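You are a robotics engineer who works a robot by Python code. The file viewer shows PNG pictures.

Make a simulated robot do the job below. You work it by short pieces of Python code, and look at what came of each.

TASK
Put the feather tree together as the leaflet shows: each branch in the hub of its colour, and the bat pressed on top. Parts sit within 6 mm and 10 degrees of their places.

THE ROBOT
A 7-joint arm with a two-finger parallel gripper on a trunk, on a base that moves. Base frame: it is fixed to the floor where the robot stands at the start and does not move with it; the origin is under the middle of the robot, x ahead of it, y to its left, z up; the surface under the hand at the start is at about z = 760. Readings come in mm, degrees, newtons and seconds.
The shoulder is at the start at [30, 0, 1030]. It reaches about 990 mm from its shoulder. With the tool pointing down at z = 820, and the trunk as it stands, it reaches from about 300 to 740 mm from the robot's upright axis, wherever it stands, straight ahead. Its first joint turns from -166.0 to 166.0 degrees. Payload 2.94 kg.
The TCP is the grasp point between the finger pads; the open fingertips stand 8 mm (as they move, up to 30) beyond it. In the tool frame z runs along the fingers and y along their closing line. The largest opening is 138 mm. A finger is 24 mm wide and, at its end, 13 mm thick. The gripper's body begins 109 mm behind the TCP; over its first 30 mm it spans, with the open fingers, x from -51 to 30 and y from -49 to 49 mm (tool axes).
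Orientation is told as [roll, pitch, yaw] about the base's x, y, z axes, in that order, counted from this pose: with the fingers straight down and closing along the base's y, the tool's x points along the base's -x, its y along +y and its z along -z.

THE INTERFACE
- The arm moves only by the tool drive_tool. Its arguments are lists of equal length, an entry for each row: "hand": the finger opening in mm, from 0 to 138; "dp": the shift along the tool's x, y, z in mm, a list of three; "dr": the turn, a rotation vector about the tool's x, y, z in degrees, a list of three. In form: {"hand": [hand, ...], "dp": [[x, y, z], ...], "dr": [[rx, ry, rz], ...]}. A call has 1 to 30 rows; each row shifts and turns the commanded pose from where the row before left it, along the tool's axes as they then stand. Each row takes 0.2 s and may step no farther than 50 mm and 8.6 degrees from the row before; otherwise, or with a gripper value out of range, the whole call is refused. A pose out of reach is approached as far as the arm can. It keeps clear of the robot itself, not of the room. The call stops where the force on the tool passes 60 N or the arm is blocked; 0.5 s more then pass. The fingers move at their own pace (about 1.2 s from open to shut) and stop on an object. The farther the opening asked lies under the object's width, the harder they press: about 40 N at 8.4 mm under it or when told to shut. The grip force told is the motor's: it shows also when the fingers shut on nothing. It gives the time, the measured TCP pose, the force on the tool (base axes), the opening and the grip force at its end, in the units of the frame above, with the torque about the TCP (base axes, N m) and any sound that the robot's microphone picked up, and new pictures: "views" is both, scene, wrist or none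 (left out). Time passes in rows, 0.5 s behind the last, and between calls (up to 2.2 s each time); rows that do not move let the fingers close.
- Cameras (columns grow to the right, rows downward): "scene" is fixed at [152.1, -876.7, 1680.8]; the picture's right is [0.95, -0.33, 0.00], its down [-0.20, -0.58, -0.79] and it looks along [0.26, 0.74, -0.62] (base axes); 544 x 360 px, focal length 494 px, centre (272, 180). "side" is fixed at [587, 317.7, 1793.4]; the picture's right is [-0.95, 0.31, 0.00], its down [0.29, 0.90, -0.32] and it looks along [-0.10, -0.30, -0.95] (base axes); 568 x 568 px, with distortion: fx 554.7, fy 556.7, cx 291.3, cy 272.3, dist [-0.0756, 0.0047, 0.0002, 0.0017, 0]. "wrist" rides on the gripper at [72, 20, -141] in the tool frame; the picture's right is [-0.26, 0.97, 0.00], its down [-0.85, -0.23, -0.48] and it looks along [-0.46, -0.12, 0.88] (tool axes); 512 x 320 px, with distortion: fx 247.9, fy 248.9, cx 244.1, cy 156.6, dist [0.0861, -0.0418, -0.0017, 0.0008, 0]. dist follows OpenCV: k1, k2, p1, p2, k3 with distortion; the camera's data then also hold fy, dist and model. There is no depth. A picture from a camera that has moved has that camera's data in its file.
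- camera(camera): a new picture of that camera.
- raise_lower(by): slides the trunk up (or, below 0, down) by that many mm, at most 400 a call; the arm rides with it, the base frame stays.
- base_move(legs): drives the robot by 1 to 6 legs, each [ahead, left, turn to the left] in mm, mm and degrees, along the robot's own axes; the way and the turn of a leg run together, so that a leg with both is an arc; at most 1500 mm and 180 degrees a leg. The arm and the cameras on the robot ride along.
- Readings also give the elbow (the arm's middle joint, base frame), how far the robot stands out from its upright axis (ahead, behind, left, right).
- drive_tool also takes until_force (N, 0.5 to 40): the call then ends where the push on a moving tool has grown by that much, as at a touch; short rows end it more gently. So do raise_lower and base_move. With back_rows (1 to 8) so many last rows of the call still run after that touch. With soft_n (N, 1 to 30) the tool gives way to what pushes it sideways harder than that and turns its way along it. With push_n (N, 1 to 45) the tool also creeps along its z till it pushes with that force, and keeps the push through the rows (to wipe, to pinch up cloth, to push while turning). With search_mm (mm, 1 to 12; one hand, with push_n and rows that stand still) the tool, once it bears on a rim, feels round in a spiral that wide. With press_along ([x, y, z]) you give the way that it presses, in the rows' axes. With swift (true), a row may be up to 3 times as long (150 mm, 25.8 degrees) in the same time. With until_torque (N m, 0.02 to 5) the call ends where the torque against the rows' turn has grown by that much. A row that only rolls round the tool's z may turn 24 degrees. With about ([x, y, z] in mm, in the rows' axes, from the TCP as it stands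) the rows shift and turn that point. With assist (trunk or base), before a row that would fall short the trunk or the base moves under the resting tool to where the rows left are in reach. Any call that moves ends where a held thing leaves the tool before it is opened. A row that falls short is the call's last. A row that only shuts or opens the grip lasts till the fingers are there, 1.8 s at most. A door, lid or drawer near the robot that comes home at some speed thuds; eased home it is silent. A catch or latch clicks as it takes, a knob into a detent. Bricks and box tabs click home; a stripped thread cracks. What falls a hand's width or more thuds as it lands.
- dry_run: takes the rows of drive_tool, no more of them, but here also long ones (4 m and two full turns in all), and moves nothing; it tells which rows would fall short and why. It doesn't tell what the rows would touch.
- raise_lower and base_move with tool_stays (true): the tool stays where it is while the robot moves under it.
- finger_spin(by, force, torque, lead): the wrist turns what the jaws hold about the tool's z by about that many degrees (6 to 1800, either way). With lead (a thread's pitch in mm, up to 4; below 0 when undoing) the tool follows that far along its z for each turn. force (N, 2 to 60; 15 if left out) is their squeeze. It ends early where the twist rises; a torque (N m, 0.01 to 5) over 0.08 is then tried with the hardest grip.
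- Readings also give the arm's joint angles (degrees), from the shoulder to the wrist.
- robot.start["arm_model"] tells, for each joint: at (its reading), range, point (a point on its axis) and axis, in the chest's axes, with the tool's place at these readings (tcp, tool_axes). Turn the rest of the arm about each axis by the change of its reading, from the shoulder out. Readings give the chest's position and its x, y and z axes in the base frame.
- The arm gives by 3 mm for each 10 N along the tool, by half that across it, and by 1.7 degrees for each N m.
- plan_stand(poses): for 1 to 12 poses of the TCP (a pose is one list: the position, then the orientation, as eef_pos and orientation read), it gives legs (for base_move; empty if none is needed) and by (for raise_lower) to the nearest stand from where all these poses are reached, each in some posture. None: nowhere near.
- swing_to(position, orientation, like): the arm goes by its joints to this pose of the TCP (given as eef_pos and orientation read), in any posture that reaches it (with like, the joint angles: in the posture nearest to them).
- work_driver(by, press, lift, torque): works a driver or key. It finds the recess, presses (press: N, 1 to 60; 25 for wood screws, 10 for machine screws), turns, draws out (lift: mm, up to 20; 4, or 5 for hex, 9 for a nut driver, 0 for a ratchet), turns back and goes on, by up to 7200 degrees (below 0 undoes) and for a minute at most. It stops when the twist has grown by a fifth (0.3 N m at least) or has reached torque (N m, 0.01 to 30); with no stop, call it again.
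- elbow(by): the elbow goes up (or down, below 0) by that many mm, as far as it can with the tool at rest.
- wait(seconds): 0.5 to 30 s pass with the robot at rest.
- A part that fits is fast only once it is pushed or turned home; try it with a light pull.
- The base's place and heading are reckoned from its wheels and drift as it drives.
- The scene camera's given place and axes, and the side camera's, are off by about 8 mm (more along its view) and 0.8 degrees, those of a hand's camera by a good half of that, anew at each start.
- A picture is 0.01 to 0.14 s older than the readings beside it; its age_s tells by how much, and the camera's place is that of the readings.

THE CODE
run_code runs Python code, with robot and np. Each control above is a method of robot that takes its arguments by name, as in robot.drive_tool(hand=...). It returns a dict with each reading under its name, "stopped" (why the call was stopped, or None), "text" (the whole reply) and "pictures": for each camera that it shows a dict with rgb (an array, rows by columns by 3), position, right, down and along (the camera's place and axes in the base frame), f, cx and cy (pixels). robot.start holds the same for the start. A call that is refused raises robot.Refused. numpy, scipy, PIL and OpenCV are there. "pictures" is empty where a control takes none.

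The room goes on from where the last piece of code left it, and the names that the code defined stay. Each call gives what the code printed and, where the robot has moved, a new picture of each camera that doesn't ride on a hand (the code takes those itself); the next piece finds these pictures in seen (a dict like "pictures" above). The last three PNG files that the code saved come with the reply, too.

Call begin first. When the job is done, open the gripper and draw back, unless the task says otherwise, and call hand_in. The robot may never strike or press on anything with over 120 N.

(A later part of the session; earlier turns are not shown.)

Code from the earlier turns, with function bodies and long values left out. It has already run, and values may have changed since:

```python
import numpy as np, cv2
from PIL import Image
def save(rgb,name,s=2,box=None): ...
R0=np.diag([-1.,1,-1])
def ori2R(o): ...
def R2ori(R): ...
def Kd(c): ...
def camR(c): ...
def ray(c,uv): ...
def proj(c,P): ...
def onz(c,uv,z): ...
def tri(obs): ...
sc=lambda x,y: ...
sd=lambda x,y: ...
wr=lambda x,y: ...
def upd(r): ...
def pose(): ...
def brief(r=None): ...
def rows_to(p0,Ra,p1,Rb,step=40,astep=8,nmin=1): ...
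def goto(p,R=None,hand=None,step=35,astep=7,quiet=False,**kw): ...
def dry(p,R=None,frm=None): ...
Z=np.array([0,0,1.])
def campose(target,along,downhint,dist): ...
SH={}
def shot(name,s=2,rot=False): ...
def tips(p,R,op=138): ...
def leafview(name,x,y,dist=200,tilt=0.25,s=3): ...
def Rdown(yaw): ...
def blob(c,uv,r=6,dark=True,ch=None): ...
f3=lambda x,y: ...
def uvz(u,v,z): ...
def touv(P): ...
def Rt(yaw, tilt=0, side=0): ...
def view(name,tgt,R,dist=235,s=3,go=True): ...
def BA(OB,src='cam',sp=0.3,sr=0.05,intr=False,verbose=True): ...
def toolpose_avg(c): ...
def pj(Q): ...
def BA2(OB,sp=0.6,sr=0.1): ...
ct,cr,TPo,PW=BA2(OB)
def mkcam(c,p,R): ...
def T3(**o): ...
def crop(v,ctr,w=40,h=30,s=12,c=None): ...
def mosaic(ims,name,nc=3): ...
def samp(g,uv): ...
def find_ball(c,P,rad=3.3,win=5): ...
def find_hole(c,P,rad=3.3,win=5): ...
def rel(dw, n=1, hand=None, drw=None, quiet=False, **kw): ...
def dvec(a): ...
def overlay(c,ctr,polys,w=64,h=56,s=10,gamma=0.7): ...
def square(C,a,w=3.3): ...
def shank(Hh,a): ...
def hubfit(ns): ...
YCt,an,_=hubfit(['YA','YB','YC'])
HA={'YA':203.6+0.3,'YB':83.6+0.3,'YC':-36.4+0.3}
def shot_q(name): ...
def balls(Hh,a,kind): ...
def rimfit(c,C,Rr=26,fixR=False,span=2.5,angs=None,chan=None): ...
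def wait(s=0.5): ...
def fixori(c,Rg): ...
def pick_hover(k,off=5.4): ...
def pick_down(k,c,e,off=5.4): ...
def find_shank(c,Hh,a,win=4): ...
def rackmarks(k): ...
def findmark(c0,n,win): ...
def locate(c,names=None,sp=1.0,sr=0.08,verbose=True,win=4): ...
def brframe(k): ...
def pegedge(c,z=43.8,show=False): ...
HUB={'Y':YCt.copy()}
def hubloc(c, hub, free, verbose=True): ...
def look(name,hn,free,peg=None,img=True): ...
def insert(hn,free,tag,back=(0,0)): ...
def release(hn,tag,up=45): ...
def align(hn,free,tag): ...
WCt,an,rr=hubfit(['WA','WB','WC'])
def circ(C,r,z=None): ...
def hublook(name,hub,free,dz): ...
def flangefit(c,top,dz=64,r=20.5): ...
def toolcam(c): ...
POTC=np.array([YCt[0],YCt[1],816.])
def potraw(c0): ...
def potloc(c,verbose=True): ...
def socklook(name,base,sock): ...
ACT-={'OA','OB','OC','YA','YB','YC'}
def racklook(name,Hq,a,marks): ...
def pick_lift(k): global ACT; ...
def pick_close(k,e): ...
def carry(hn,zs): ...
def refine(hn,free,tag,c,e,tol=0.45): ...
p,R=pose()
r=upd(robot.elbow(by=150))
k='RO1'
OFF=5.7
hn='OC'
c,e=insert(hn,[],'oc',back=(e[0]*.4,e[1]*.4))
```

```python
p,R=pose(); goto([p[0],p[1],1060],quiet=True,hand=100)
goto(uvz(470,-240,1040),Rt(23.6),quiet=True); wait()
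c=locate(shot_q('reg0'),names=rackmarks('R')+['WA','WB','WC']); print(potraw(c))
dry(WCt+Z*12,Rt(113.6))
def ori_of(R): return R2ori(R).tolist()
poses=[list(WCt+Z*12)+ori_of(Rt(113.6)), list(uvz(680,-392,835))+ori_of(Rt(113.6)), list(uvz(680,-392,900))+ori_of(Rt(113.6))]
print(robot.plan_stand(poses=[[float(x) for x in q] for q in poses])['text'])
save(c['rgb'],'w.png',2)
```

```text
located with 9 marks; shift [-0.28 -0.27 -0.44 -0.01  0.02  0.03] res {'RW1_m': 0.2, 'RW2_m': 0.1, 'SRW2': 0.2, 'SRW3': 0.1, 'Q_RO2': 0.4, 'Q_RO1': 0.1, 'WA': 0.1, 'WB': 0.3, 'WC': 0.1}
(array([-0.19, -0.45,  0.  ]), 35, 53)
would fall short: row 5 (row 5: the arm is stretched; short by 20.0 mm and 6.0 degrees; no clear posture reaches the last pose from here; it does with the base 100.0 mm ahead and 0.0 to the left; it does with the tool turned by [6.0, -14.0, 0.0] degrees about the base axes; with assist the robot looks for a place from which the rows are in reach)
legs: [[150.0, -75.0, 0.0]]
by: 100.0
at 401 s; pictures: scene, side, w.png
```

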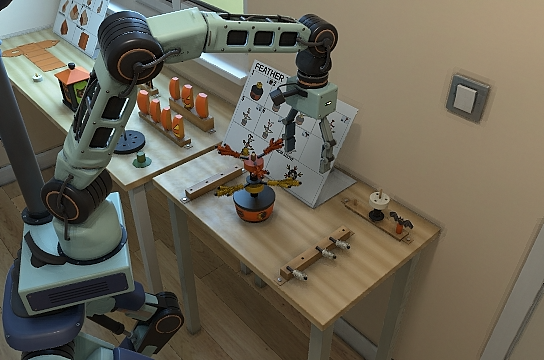

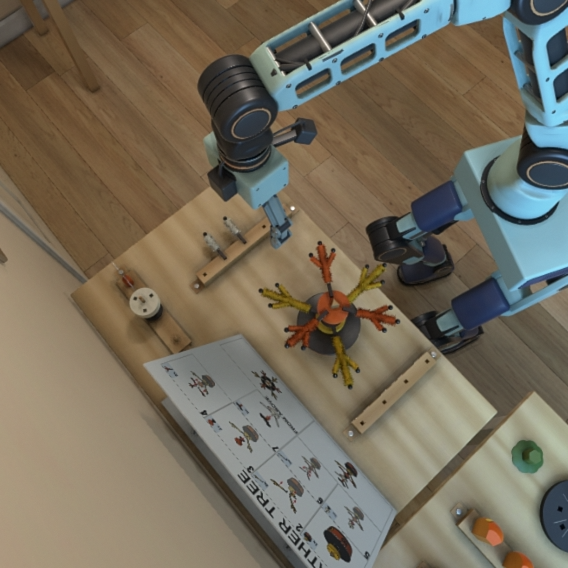

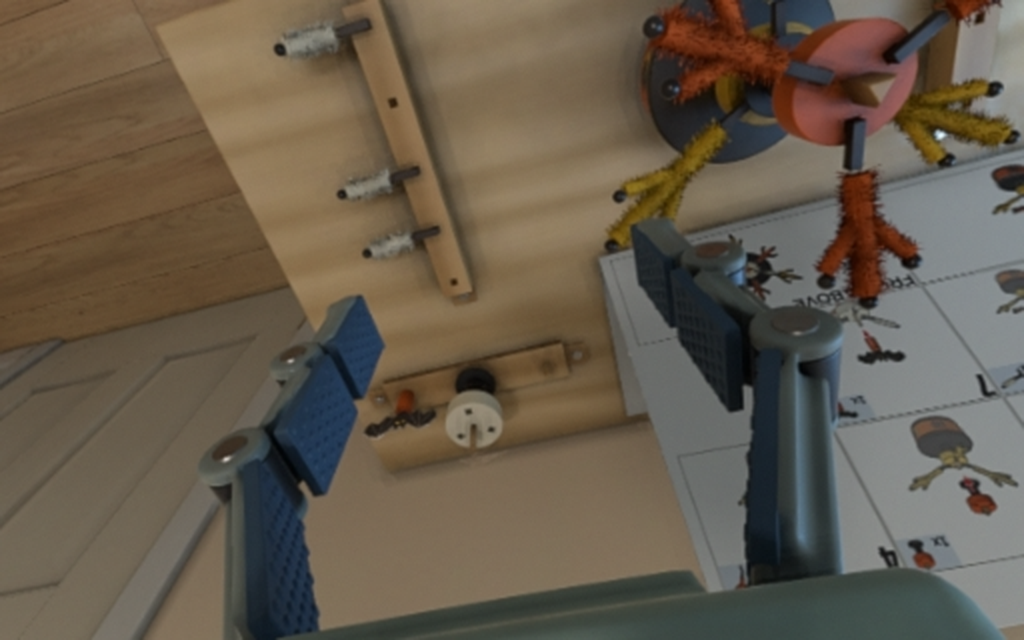

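```python
r=upd(robot.base_move(legs=[[75,-40,0]])); print(r['text'])
wait(1)
goto(uvz(470,-240,1040),Rt(23.6),quiet=True); wait()
c=locate(shot_q('reg1'),names=rackmarks('R')+['WA','WB','WC'],sp=6,sr=0.5,win=9); print(potraw(c))
save(c['rgb'],'w.png',2)
```

```text
time: 401.9
eef_pos: [602.3, -72.6, 1041.2]
orientation: [0.1, 0.2, 23.6]
contact_force: [-0.9, -0.2, 0.6]
wrist_torque: [0.0, 0.02, 0.01]
opening: 99.4
gripper_force: 0.1
joint angles: [35.2, 23.6, 43.4, 83.8, -16.3, 79.2, -14.8]
elbow: [254.4, -116.9, 1346.5]
trunk travel left (down, up): [-248.0, 206.0]
robot x, y, heading: [76.3, -40.0, 0.1]
stands out: [580.0, 283.0, 283.0, 283.0]
chest position: [75.5, -39.5, 1028.1]
chest axes: [[1.0, -0.0005, -0.0001], [0.0005, 1.0, 0.0001], [0.0001, -0.0001, 1.0]]
located with 9 marks; shift [-0.83 -0.02 -0.28 -0.02  0.16  0.07] res {'RW1_m': 0.3, 'RW2_m': 0.1, 'SRW2': 0.1, 'SRW3': 0.1, 'Q_RO2': 0.3, 'Q_RO1': 0.1, 'WA': 0.2, 'WB': 0.2, 'WC': 0.1}
(array([ 0.09, -0.35,  0.  ]), 35, 61)
at 404 s; pictures: scene, side, w.png
```

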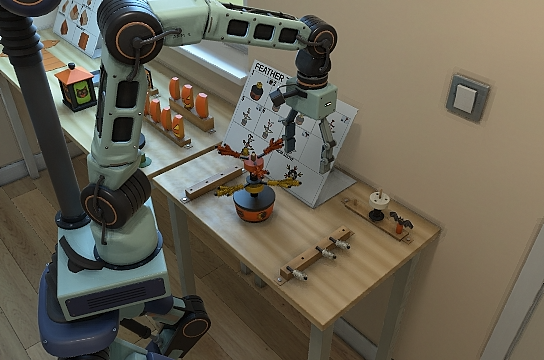

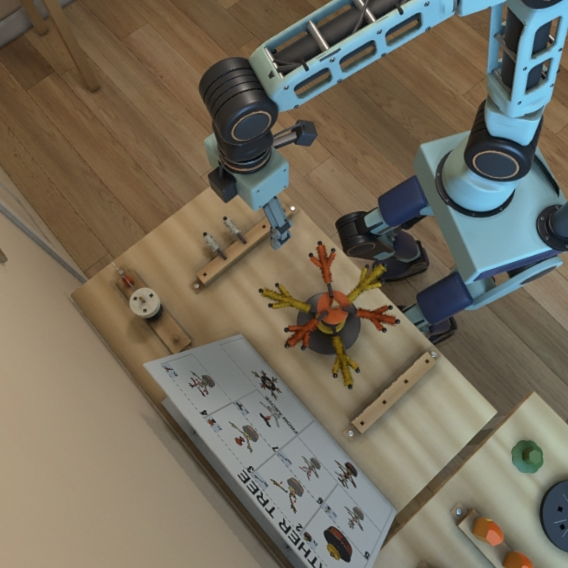

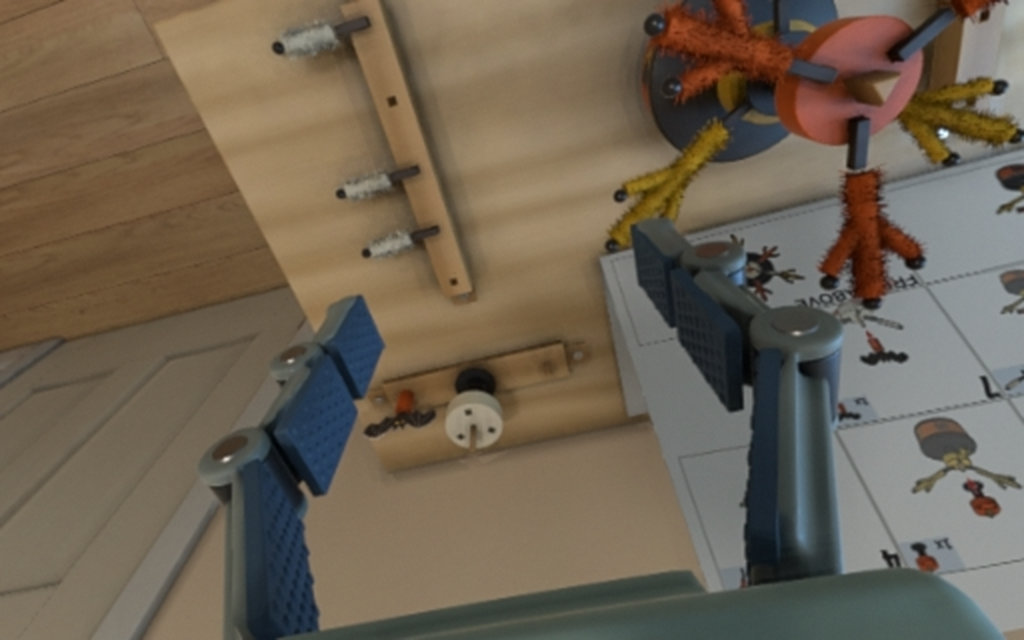

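```python
goto(uvz(570,-320,1000),Rt(113.6),hand=70,quiet=True)
goto(WCt+Z*85,Rt(113.6),quiet=True)
goto(WCt+Z*62,Rt(113.6),step=12,until_force=5); wait()
WH=['WA','WB','WC']
c,e=hublook('w1','W',WH,12); save(c['rgb'],'w0.png',2)
rel([e[0],e[1],-25],4,until_force=4,quiet=True,drw=fixori(c,Rt(113.6))); wait()
c,e=hublook('w2','W',WH,12)
rel([e[0]*.8,e[1]*.8,e[2]+8],4,until_force=4,quiet=True); wait()
c,e=hublook('w3','W',WH,12)
rel([e[0]*.7,e[1]*.7,e[2]],4,until_force=4); wait()
c,e=hublook('w4','W',WH,12)
save(c['rgb'],'w.png',2)
```

```text
t 410.0 pos [752.1, -17.6, 900.1] ori [-0.2, 0.0, 113.3] F [-0.6, 0.1, -0.6] T [0.0, 0.02, -0.01] open 69.5 0.0 q [18.3, 57.5, 47.5, 55.1, -39.1, 80.6, -93.8] stop None 
rim [ 2.22 -0.95] 40 46 holes {'WA': array([ 2.34, -0.71]), 'WB': array([ 2.16, -1.4 ]), 'WC': array([ 2.18, -0.63])}
err uv [ -0.02  -0.89 -50.94] [ -0.17  -0.   113.28]
rim [ 0.94 -0.81] 33 42 holes {'WA': array([ 1.18, -0.56]), 'WB': array([ 1.03, -1.13]), 'WC': array([ 1.01, -0.45])}
err uv [ -0.61  -0.07 -26.22] [ -0.14  -0.02 113.82]
rim [ 1.75 -0.12] 38 48 holes {'WA': array([ 1.84, -0.24]), 'WB': array([ 1.87, -0.43]), 'WC': array([1.81, 0.04])}
err uv [-0.37  0.81 -9.34] [ -0.13  -0.   113.89]
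t 415.5 pos [751.8, -20.2, 847.7] ori [-0.1, 0.0, 113.9] F [-0.4, -0.2, 0.6] T [-0.04, -0.03, 0.0] open 69.5 0.0 q [19.3, 60.4, 47.1, 58.9, -41.2, 75.2, -92.7] stop None 
rim [ 0.88 -1.25] 34 46 holes {'WA': array([ 1.02, -1.07]), 'WB': array([ 1.22, -1.32]), 'WC': array([ 0.77, -0.83])}
err uv [0.52 0.23 1.45] [ -0.16   0.   113.83]
at 416 s; pictures: scene, side, w0.png, w.png
```

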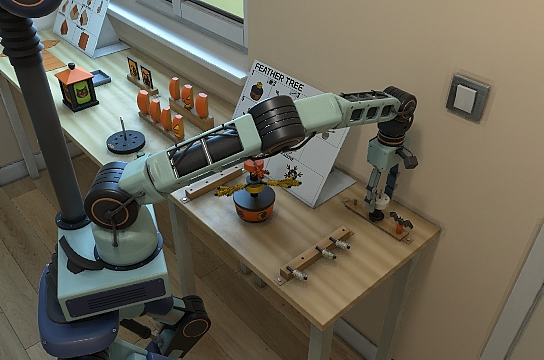

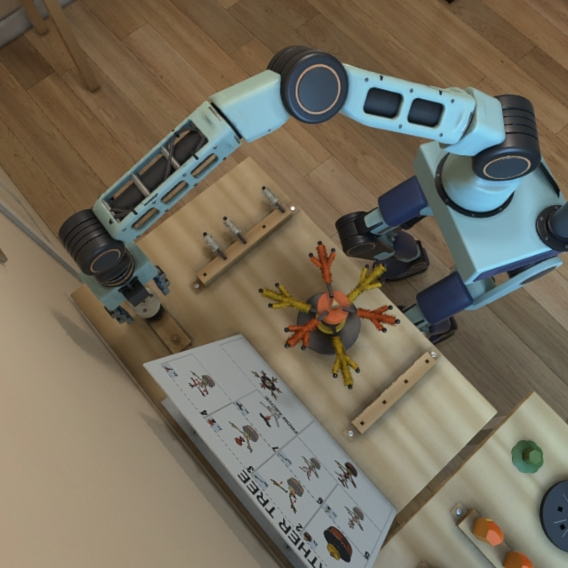

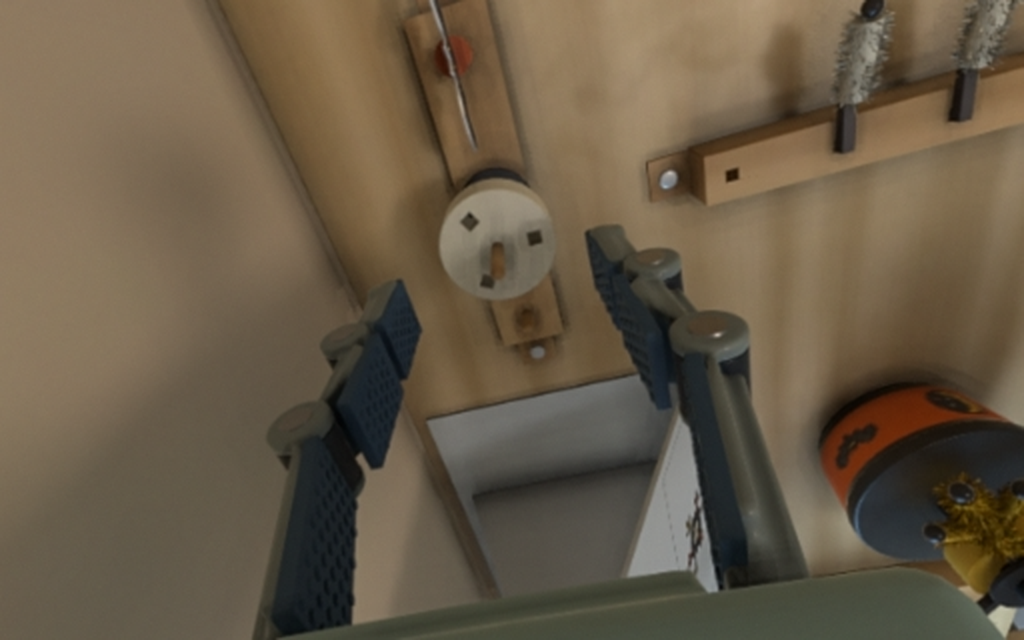

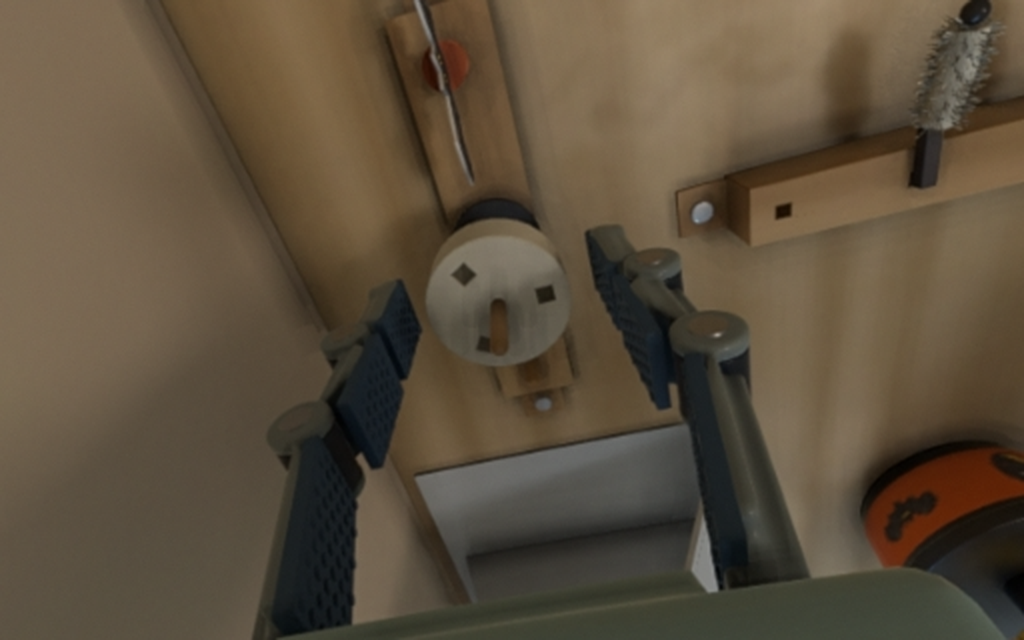

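```python
rel([e[0]*.7,e[1]*.7,0.7],1,quiet=True,hand=58)
rel([0,0,0],7,hand=43); wait(); brief()
c,e=hublook('w5','W',WH,12); gW=c
GW=c['tR'].T@(WCt-c['tp']); print('hub top in tool',GW)
r=rel([0,0,12],6,until_force=12)
r=rel([0,0,28],6,until_force=12); wait()
shot_q('w6')
for n in ['w3','w4']:
    cc=hubloc(SH[n],'W',WH,verbose=False); f=rimfit(cc,WCt-Z*64,20.5,True,span=3,angs=np.arange(135,226,3)); print(n,cc['tR'].T@(f[0]-(WCt-Z*64)),f[2:])
def inhand(n):
    cc=toolcam(SH[n]); top=R0@GW; t2,rr,_,_=rimfit(cc,top,26,False); f=rimfit(cc,top-Z*64,20.5,True,span=3,angs=np.arange(135,226,3))
    hs=[onz(cc,find_hole(cc,top+17*dvec(HA[h]-113.8),win=3)[0],top[2]) for h in WH]
    print(n,'top',R0.T@t2,round(rr,2),'flange',R0.T@f[0],f[2:],'hole angles rel. tool yaw',[round(float(np.degrees(np.arctan2(*(h-t2)[[1,0]]))),1) for h in hs])
inhand('w5');inhand('w6')
```

```text
t 418.8 pos [751.7, -19.4, 849.3] ori [-0.1, 0.0, 113.9] F [0.4, 0.2, -0.8] T [0.0, 0.02, -0.01] open 51.5 30.8 q [19.2, 60.4, 47.1, 58.8, -41.2, 75.4, -92.7] stop None 
t 419.3 pos [751.7, -19.4, 849.3] ori [-0.1, 0.0, 113.9] F [0.0, 0.1, -0.8] T [0.03, -0.01, -0.02] open 51.5 31.3 q [19.2, 60.4, 47.1, 58.8, -41.2, 75.4, -92.7] stop None 
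rim [ 0.55 -0.82] 30 44 holes {'WA': array([ 0.37, -0.83]), 'WB': array([ 0.73, -0.61]), 'WC': array([ 0.51, -0.54])}
err uv [0.06 0.37 0.36] [ -0.15   0.01 113.83]
hub top in tool [-0.37 -0.03 11.64]
t 421.0 pos [752.6, -18.4, 862.0] ori [-0.1, 0.0, 113.9] F [-0.7, 0.0, -0.2] T [-0.01, 0.0, 0.03] open 51.5 30.7 q [19.0, 59.7, 47.3, 57.9, -40.7, 76.6, -93.1] stop None 
t 422.7 pos [752.2, -18.4, 890.5] ori [-0.2, 0.0, 113.9] F [0.3, 0.6, -0.6] T [-0.01, 0.05, -0.01] open 51.5 30.9 q [18.4, 58.1, 47.7, 55.5, -39.6, 79.9, -94.1] stop None 
w3 [ 0.31 -0.25  0.  ] (24, 31)
w4 [-0.23 -0.23  0.  ] (18, 31)
w5 top [-0.63 -0.03 11.64] 25.71 flange [-0.02 -0.43 75.64] (18, 31) hole angles rel. tool yaw [90.0, -31.8, -150.8]
w6 top [-0.52 -0.08 11.64] 25.83 flange [-0.55  0.16 75.64] (30, 31) hole angles rel. tool yaw [89.7, -32.5, -150.9]
at 423 s; pictures: scene, side
```

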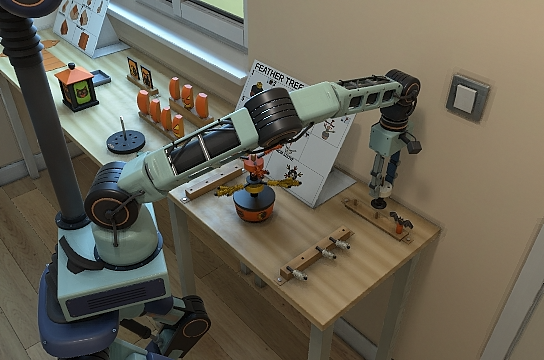

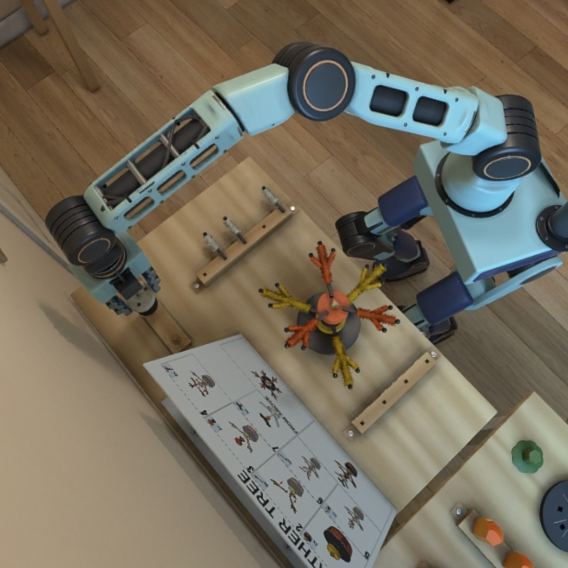

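```python
SOCK=np.array([-0.5,0.1,82.1]); OC2=HUB['O'].copy()
goto(uvz(640,-310,1000),quiet=True,step=20)
goto(uvz(560,-260,1085),quiet=True)
Rg=Rt(115.3)
goto(OC2+Z*(82+65),Rg,quiet=True); wait()
r=upd(robot.elbow(by=100)); wait(); brief()
NEAR=np.arange(110,251,2)
def lowfit(c0,C):
    B=C-Z*18.7; cen=rimfit(c0,B,26,True,span=3,angs=NEAR)[0]; cen,_,kk,m=rimfit(c0,cen,26,True,span=1.2,angs=NEAR); return cen-B,kk,m
for n,fr in [('u0',['OA','OB','OC']),('u1',['OA','OB','OC']),('oc_rel',[]),('ob_rel',['OC'])]:
    cc=hubloc(SH[n],'O',fr,verbose=False); d,kk,m=lowfit(cc,OC2); print(n,'low rim bias',cc['tR'].T@d,kk,m,'pot',potraw(cc))
def socklook2(name):
    s=shot_q(name); p,R=toolpose_avg(s); c0=mkcam(s,p,R); dp,k1,m1=potraw(c0); dl,k2,m2=lowfit(c0,OC2+dp)
    dl=dl+dp
    # balls of the orange tier
    db=[]
    for h in ['OA','OB','OC']:
        for B in balls(PW[h],HA[h],'O'):
            o=find_ball(c0,B+dl,win=3)
            if o and o[1]>0.5: db.append(onz(c0,o[0],B[2])-B)
    print(name,'pot',dp[:2],k1,'low rim',dl[:2],k2,m2,'balls',np.round(np.mean(db,0)[:2],2) if db else None,len(db))
    d=0.65*dl+0.35*dp; c=mkcam(s,p-d,R); e=OC2-(c['tp']+c['tR']@SOCK); print('   base - socket',e,'tool',c['tR'].T@e,R2ori(c['tR']))
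    Image.fromarray(overlay(c,OC2-Z*10,[(circ(POTC,58),(0,255,0)),(circ(OC2,26),(0,255,255)),(circ(OC2,26,OC2[2]-18.7),(0,255,255))],w=130,h=130,s=6)).save('m.png')
    return c,e
c,e=socklook2('w7'); save(c['rgb'],'w.png',2)
```

```text
t 429.9 pos [444.5, 117.1, 1080.1] ori [-0.3, -0.2, 115.3] F [-0.1, 0.5, -0.7] T [0.01, 0.01, -0.02] open 51.5 30.8 q [72.0, 9.9, 105.0, 103.4, -9.7, 79.1, -80.3] stop None 
u0 low rim bias [-0.03  0.1  -0.  ] 61 70 pot (array([-0.08,  0.06,  0.  ]), 70, 93)
u1 low rim bias [-0.27 -0.02 -0.  ] 56 69 pot (array([0.49, 0.33, 0.  ]), 65, 84)
oc_rel low rim bias [ 0.14 -0.19  0.  ] 40 54 pot (array([0.41, 0.25, 0.  ]), 62, 91)
ob_rel low rim bias [-0.28 -0.04 -0.  ] 50 67 pot (array([-0.17,  0.12,  0.  ]), 74, 99)
w7 pot [-0.11 -0.12] 50 low rim [-0.11 -0.57] 49 60 balls [-0.04 -1.05] 4
   base - socket [ -0.01  -0.22 -64.61] tool [ 0.39  0.4  64.61] [ -0.26  -0.17 115.35]
at 430 s; pictures: scene, side, m.png, w.png
```

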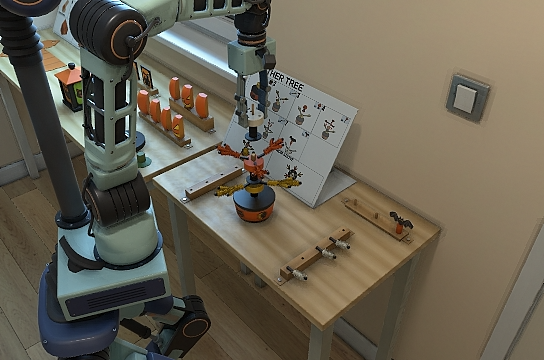

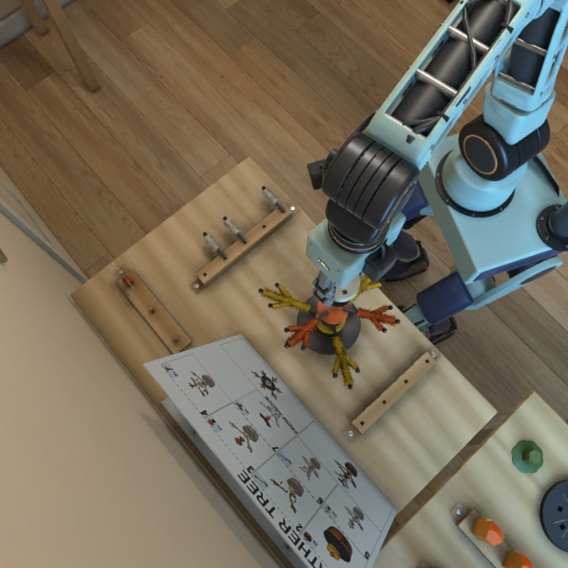

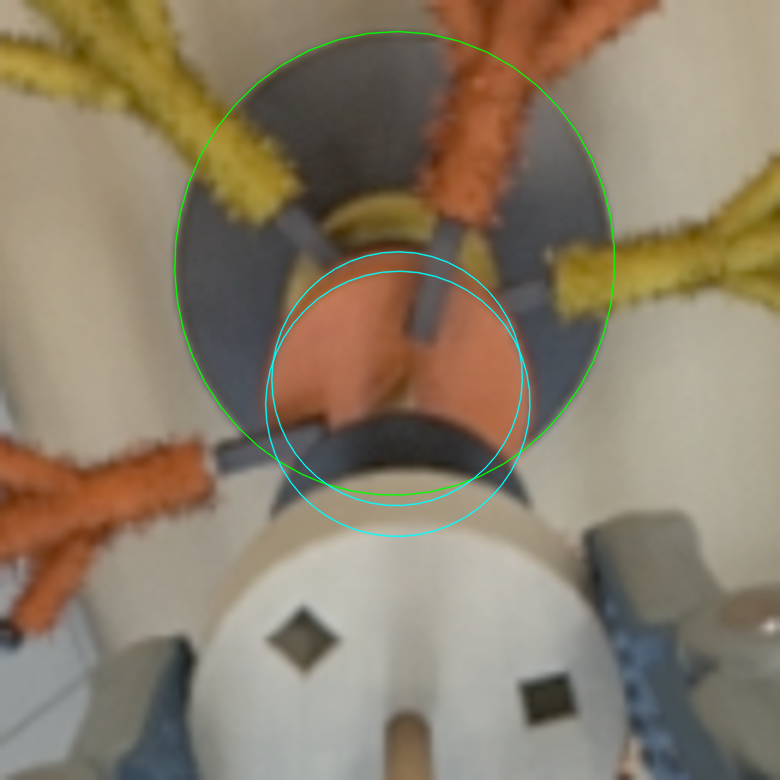

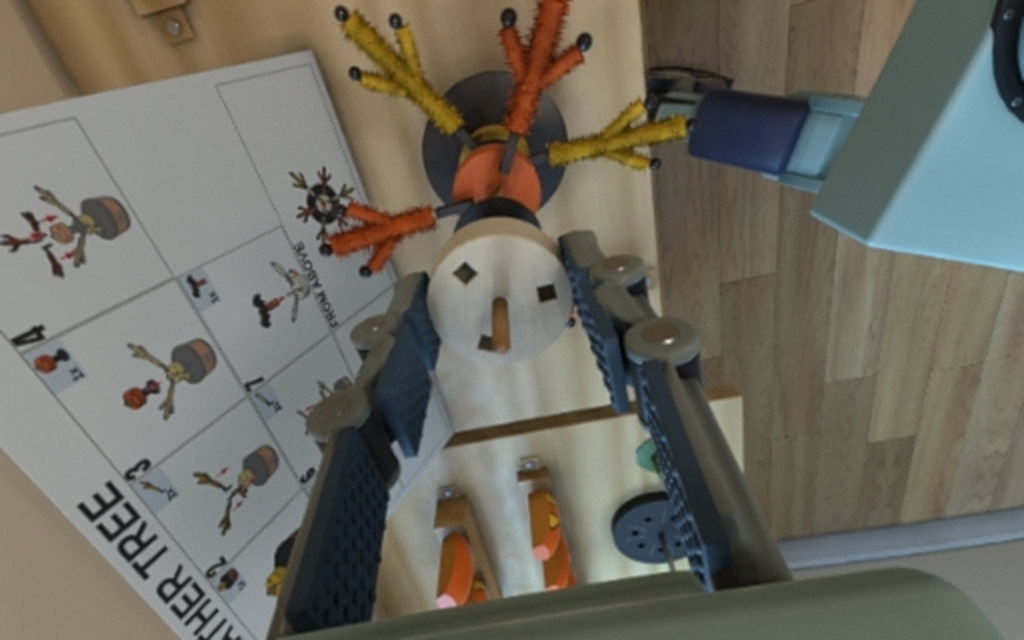

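```python
rel([e[0],e[1],e[2]+36],4,drw=fixori(c,Rg),quiet=True,until_force=3); wait()
c,e=socklook2('w8')
rel([e[0]*.7,e[1]*.7,e[2]+28],2,quiet=True,until_force=3); wait()
c,e=socklook2('w9')
rel([e[0]*.7,e[1]*.7,e[2]+22],2,quiet=True,until_force=3); wait()
c,e=socklook2('w10')
```

```text
w8 pot [0.04 0.15] 61 low rim [ 0.24 -0.44] 55 62 balls [ 0.28 -0.95] 5
   base - socket [  2.25   0.36 -36.28] tool [ 0.55 -2.28 36.28] [  0.15   0.14 115.26]
w9 pot [ 0.46 -0.89] 61 low rim [ 0.54 -1.42] 52 63 balls [ 0.62 -2.06] 4
   base - socket [  0.08  -0.1  -29.12] tool [ 0.04 -0.07 29.12] [  0.08   0.16 115.32]
w10 pot [0.52 0.24] 68 low rim [ 0.47 -0.5 ] 58 62 balls [ 0.62 -1.25] 4
   base - socket [  0.75  -1.19 -20.7 ] tool [ 1.33 -0.2  20.7 ] [  0.07   0.19 115.31]
at 435 s; pictures: scene, side, m.png
```

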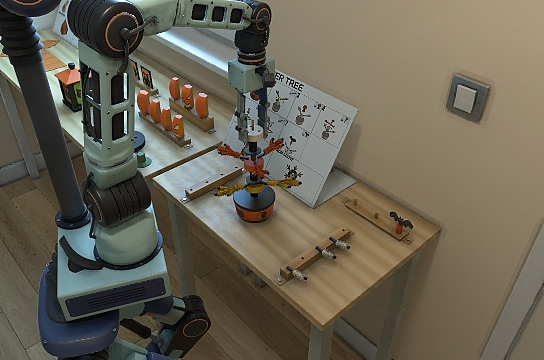

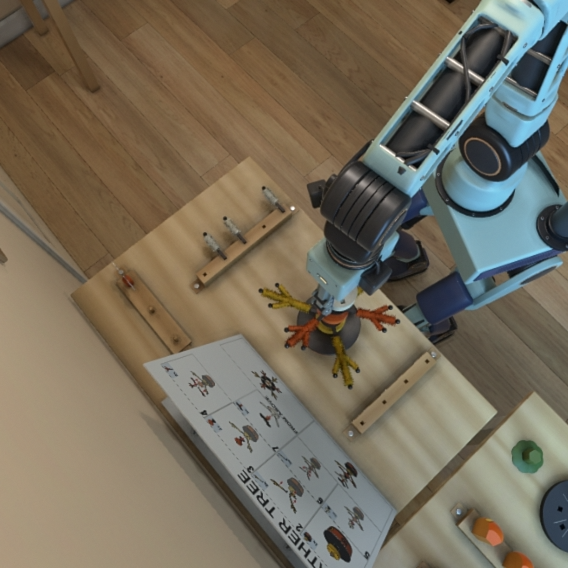

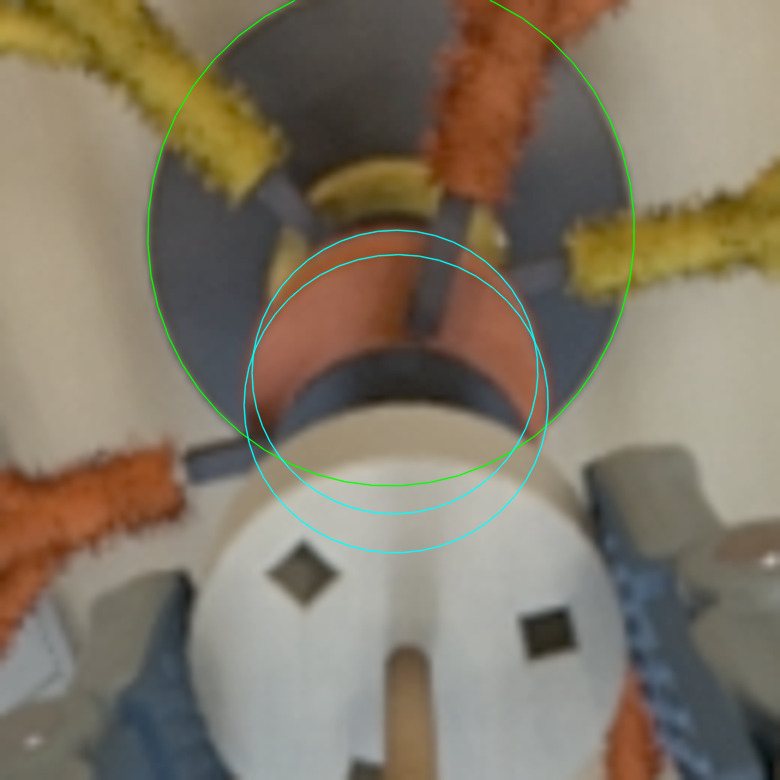

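```python
for i in range(4):
    e[1]-=0.15
    if np.hypot(e[0],e[1])<0.55: break
    rel([e[0]*.65,e[1]*.65,0],1,quiet=True); wait()
    c,e=socklook2('w11')
if np.hypot(e[0],e[1])<0.8:
    rel([e[0]*.4,e[1]*.4,-0.5],1,quiet=True)
    r=rel([0,0,-25],25,until_force=3)
    c,e=socklook2('w12')
```

```text
w11 pot [ 0.61 -0.05] 60 low rim [ 0.71 -0.81] 53 61 balls [ 0.75 -1.51] 5
   base - socket [  0.05   0.03 -20.42] tool [-0.06 -0.11 20.42] [  0.14   0.15 115.25]
t 441.3 pos [445.0, 117.4, 1016.6] ori [0.1, 0.1, 115.3] F [0.9, 0.1, 0.6] T [-0.02, 0.01, 0.02] open 51.5 31.1 q [59.0, 8.6, 90.0, 111.6, -9.5, 68.8, -80.8] stop stopped in row 24: the force on the tool changed by as much as was asked; the commanded pose now lies on the row's line, as far along as the tool got 
w12 pot [-0.06 -0.64] 67 low rim [ 0.02 -0.93] 50 63 balls [-0.04 -1.63] 4
   base - socket [-0.13  0.06  0.03] tool [-0.11  0.09 -0.03] [  0.15   0.19 115.29]
at 441 s; pictures: scene, side, m.png
```

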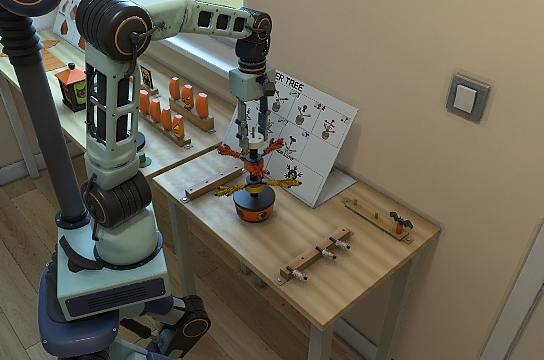

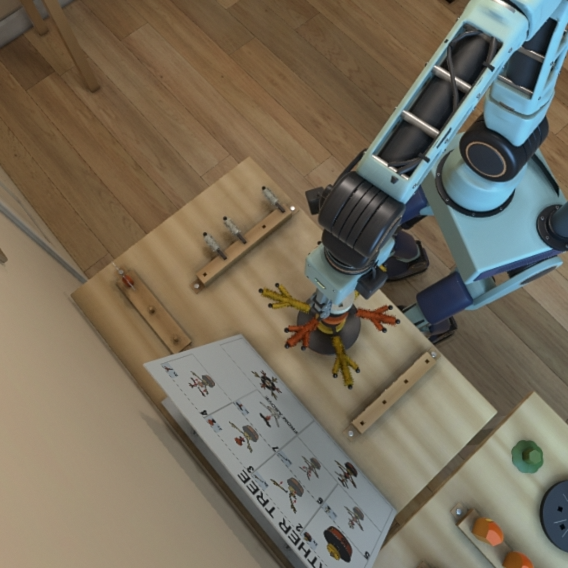

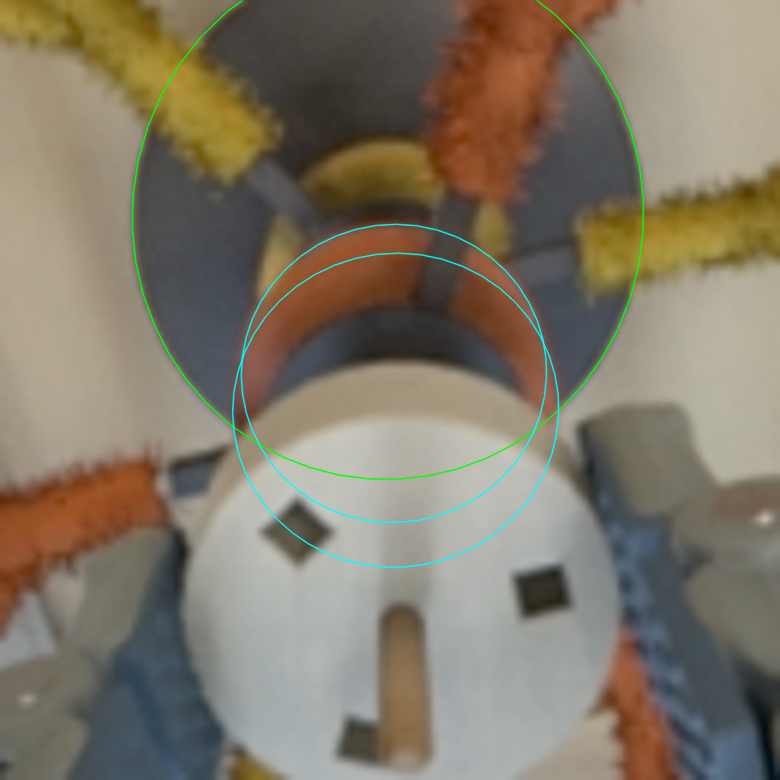

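```python
r=rel([0,0,-8],16,until_force=12); wait()
rel([0,0,0],3,hand=72,quiet=True)
rel([0,0,72],3,quiet=True)
WC2=np.array([444.15,117.3,1004.2]); obsH={n:[] for n in WH}; TV=[]; pegs=[]
for n,a_ in dict(WA=204.3,WB=84.3,WC=-35.7).items(): HA[n]=a_
for i,yaw in enumerate([115,40,-40]):
    goto(np.array([YCt[0],YCt[1],1090]),Rt(yaw),quiet=True); wait()
    s=shot_q('v%d'%i); c=mkcam(s,*toolpose_avg(s)); TV.append(c)
    f=rimfit(c,WC2,26,False,span=3); f=rimfit(c,f[0],26,False,span=1.5); print('rim',f[0]-WC2,f[1:],'pot',potraw(c))
    for n in obsH:
        o=find_hole(c,f[0]+17*dvec(HA[n]),win=2); obsH[n].append((c,o[0])); print('   ',n,(onz(c,o[0],WC2[2])-f[0]-17*dvec(HA[n]))[:2],round(o[1],2))
Ps=[tri(obsH[n]) for n in obsH]; print(Ps)
Cc=np.mean([p for p,_ in Ps],0); print(Cc,Cc-WC2,[np.degrees(np.arctan2(*(p-Cc)[[1,0]])) for p,_ in Ps])
save(c['rgb'],'w.png',2)
```

```text
t 444.2 pos [445.0, 117.7, 1016.6] ori [0.1, 0.2, 115.3] F [0.1, -0.6, -0.4] T [0.0, 0.0, -0.01] open 51.5 31.3 q [58.9, 8.5, 89.9, 111.6, -9.4, 68.8, -80.9] stop stopped in row 12: the force on the tool changed by as much as was asked; the commanded pose now lies on the row's line, as far along as the tool got 
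rim [ 1.35 -0.36  0.  ] (np.float64(25.809681703796606), 48, 51) pot (array([1.36, 0.12, 0.  ]), 49, 80)
    WA [ 0.12 -0.3 ] 0.6
    WB [-0.26 -1.03] 0.6
    WC [ 0.05 -0.05] 0.6
rim [0.55 0.71 0.  ] (np.float64(25.923564319762225), 49, 51) pot (array([1.29, 0.8 , 0.  ]), 54, 78)
    WA [ 0.21 -0.25] 0.6
    WB [ 0.16 -0.08] 0.6
    WC [0.34 0.06] 0.6
rim [ 1.83 -0.98  0.  ] (np.float64(25.822296511169256), 49, 51) pot (array([ 2.16, -1.95,  0.  ]), 45, 81)
    WA [ 0.23 -0.05] 0.6
    WB [-0.07 -0.03] 0.6
    WC [-0.5   0.23] 0.6
[(array([ 430.03,  109.91, 1004.68]), [[0.1, 0.4], [-1.1, 0.4], [-0.3, -0.8]]), (array([ 446.98,  133.66, 1004.29]), [[-0.2, 0.8], [-1.2, -0.0], [-0.2, -0.7]]), (array([ 459.06,  107.27, 1004.64]), [[0.2, 0.5], [-0.9, 0.0], [0.2, -0.4]])]
[ 445.35  116.95 1004.54] [ 1.2  -0.35  0.34] [np.float64(-155.34020964942627), np.float64(84.46002251536437), np.float64(-35.24323145878648)]
at 454 s; pictures: scene, side, w.png
```

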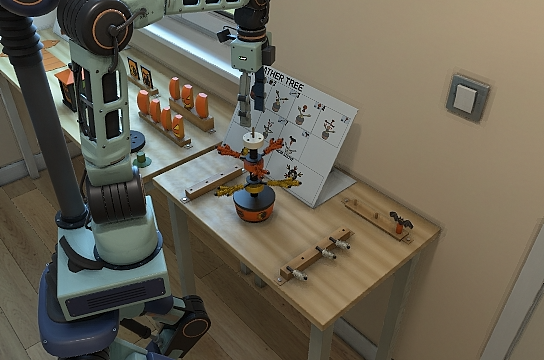

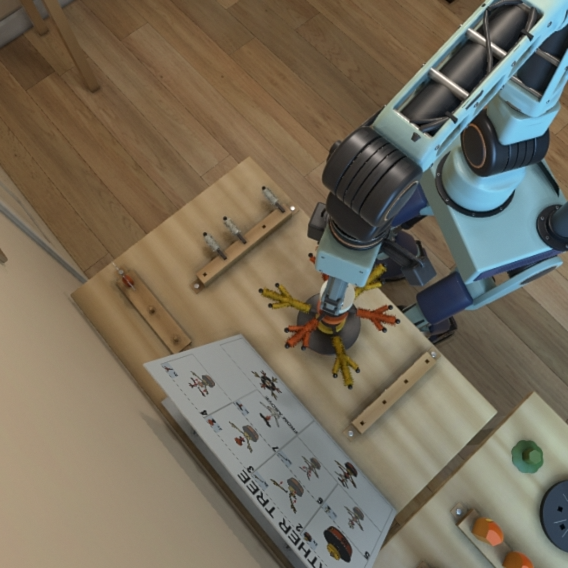

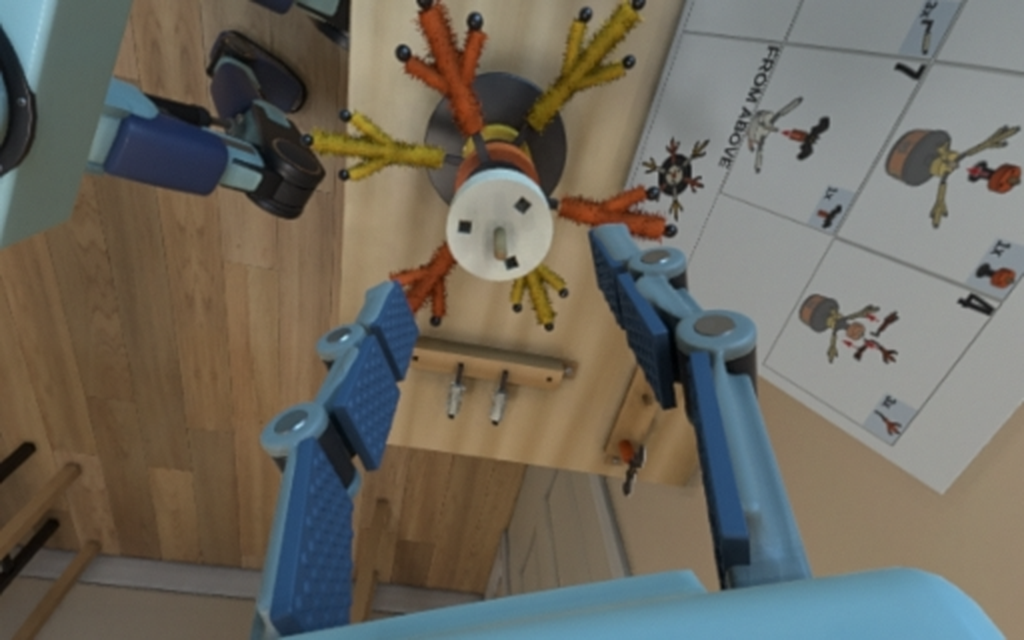

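```python
HUB['W']=np.array([445.0,117.0,1004.3])
for n,a_ in dict(WA=204.6,WB=84.6,WC=-35.4).items(): HA[n]=a_; PW[n]=HUB['W']+17*dvec(a_)
ACT-=set(WH)
p,R=pose(); goto([p[0],p[1],1110],quiet=True,hand=14)
goto(uvz(510,-308,1090),Rt(-66.4))
k='RW2'; OFF=5.6
c,e=pick_hover(k,OFF)
c,e,im=pick_down(k,c,e,OFF); Image.fromarray(im).save('d.png')
if np.abs(e).max()<1.5: ht,pe=pick_close(k,e)
```

```text
t 457.9 pos [593.0, -77.5, 1087.3] ori [0.0, 0.4, -66.3] F [1.0, -0.5, -0.1] T [-0.01, -0.02, -0.01] open 13.4 0.0 q [48.1, 28.2, 65.0, 79.1, -24.9, 88.5, 81.2] stop None 
located with 6 marks; shift [-2.07  0.7  -0.8   0.   -0.01 -0.02] res {'SRW1': 0.2, 'RW1_m': 1.0, 'SRW2': 0.1, 'SRW3': 0.3, 'Q_RO2': 0.3, 'Q_RO1': 0.6}
hover err [  2.19  -0.64 -13.51] [  0.21  -0.11 -66.37]
err [-0.55  0.37 -7.36]
touch: True
located with 7 marks; shift [-1.53  0.28 -0.26 -0.01  0.03 -0.01] res {'SRW1': 0.1, 'RW1_m': 0.9, 'SRW2': 0.7, 'SRW3': 0.3, 'Q_RO2': 0.2, 'Q_RO1': 0.6, 'RW2_m': 0.4}
down err [ 0.03 -0.41  0.38] [  0.26   0.   -66.33]
t 468.1 pos [591.2, -75.8, 813.6] ori [0.1, 0.3, -66.2] F [-0.3, 3.2, 0.3] T [0.09, 0.02, -0.01] open 3.3 37.1 q [42.5, 44.0, 51.8, 104.0, -42.3, 53.5, 94.5] stop None 
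t 470.5 pos [592.5, -77.7, 858.5] ori [0.1, 0.1, -66.3] F [0.6, 0.7, -0.5] T [0.0, 0.02, 0.01] open 3.3 37.0 q [44.3, 39.8, 54.5, 102.3, -37.7, 58.1, 91.3] stop None 
hole seen at [ 510.63 -302.85  784.  ] 0.6 shank was [ 510.76 -302.54  784.  ]
hole in tool at grip [ 3.94 -0.18 29.4 ] edge (np.float64(6.85), np.float64(-0.7), 51)
at 471 s; pictures: scene, side, d.png, m.png
```

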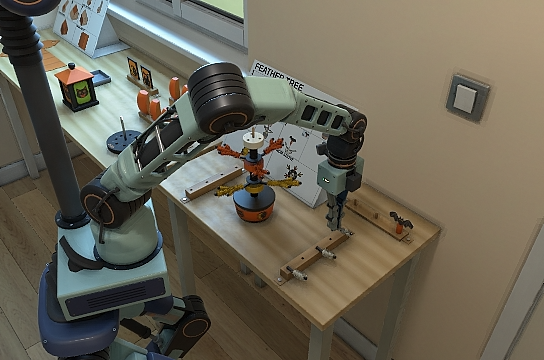

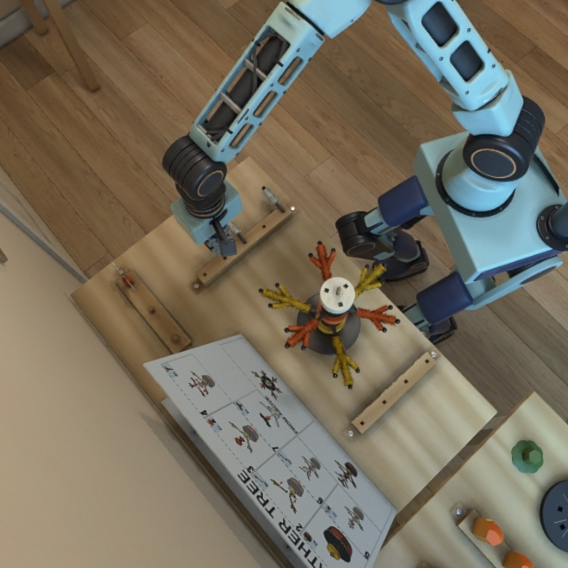

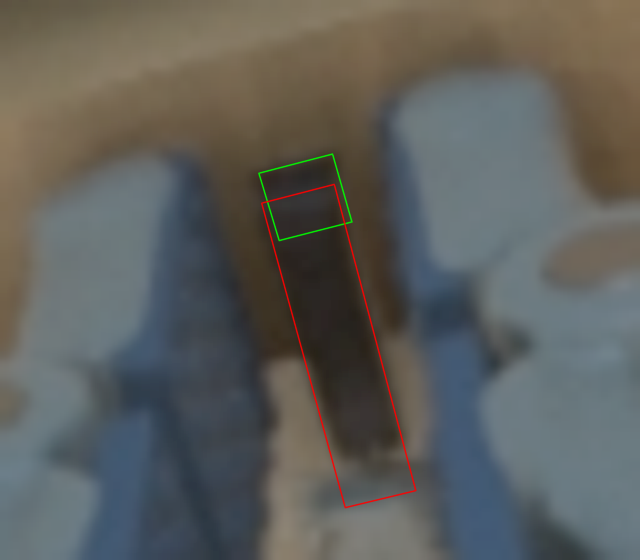

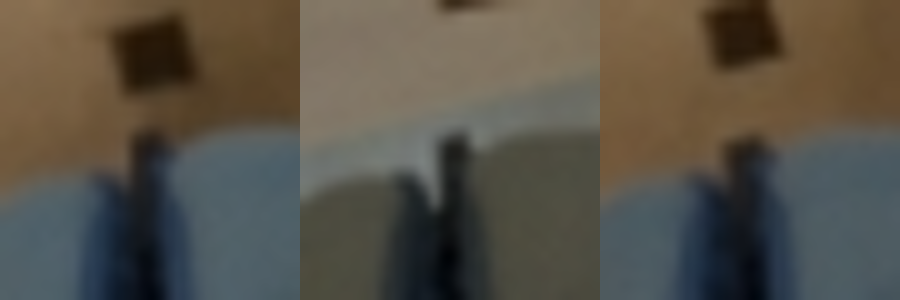

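```python
PEG=np.array([4.3,-0.2,43.7])
p,R=pose(); goto([p[0],p[1],1110],quiet=True)
hn='WA'; Rg=Rt(HA[hn]); t=PW[hn]-Rg@PEG
goto([t[0]+30,t[1]-40,1110],Rt(70))
p,R=pose()
dp1,dr1=rows_to(p,R,np.array([t[0],t[1],1110]),Rg,100,20); dp2,dr2=rows_to(np.array([t[0],t[1],1110]),Rg,t-Z*16,Rg,20,20)
print(robot.dry_run(hand=[0]*(len(dp1)+len(dp2)),dp=dp1+dp2,dr=dr1+dr2)['text'])
```

```text
t 477.5 pos [457.8, 66.7, 1108.8] ori [0.1, 0.3, 70.0] F [-0.8, 1.2, -0.4] T [0.01, 0.01, 0.03] open 3.3 37.3 q [58.6, 38.4, 112.2, 100.0, -35.1, 95.8, -14.9] stop None 
every row is in reach
at 477 s; pictures: scene, side
```

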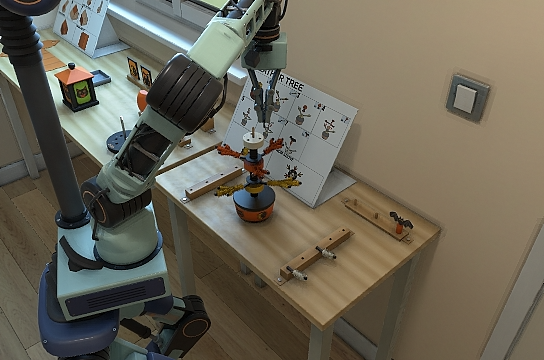

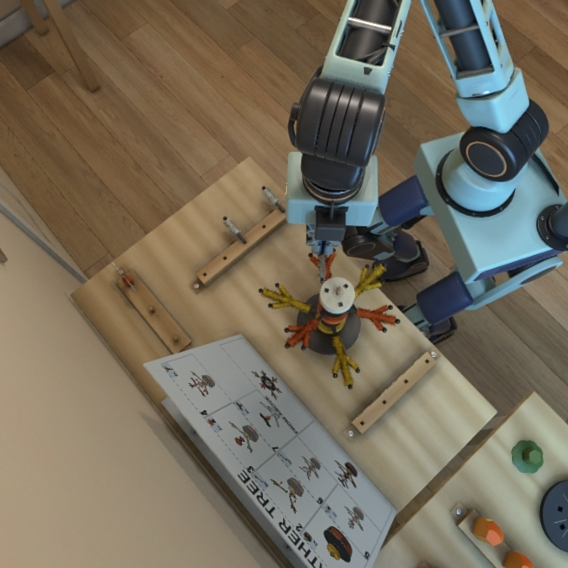

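```python
carry(hn,1110)
c,e=align(hn,['WB','WC'],'wa')
c,e=refine(hn,['WB','WC'],'wa',c,e,tol=0.55)
brief()
```

```text
t 482.3 pos [426.0, 107.0, 1112.6] ori [0.1, 0.1, -155.4] F [0.4, -0.4, 0.5] T [0.02, 0.03, -0.02] open 3.3 36.8 q [49.2, 45.2, 118.7, 102.2, -39.6, 100.6, -134.6] stop None 
rim [ 0.28 -0.85] 21 36 holes {'WB': array([-0.18, -0.96]), 'WC': array([ 0.19, -0.9 ])}
wa_1 hole - peg (base) [  1.49   0.15 -16.14] tool [ 1.46  0.5  16.14] ori [  -0.08   -0.15 -155.46]
rim [-0.48 -1.76] 23 26 holes {'WB': array([-0.75, -1.83]), 'WC': array([-0.3 , -1.62])}
wa_2 hole - peg (base) [-0.34 -0.32 -8.88] tool [-0.41  0.17  8.88] ori [  -0.12   -0.17 -155.49]
rim [ 0.12 -1.51] 27 29 holes {'WB': array([-0.2 , -1.47]), 'WC': array([ 0.22, -1.3 ])}
wa_3 hole - peg (base) [-0.07  0.52 -5.31] tool [ 0.17 -0.49  5.31] ori [  -0.11   -0.2  -155.45]
rim [-0.01 -0.54] 24 29 holes {'WB': array([-0.35, -0.54]), 'WC': array([ 0.04, -0.34])}
wa_4 hole - peg (base) [-0.3  -0.32 -2.43] tool [-0.4   0.17  2.43] ori [  -0.08   -0.18 -155.46]
t 488.6 pos [426.8, 108.4, 1050.6] ori [-0.1, -0.2, -155.4] F [-0.5, 0.4, 0.4] T [0.0, 0.01, 0.01] open 3.3 37.9 q [49.3, 48.4, 114.6, 110.8, -42.8, 93.2, -132.2] stop None
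at 489 s; pictures: scene, side, m.png
```

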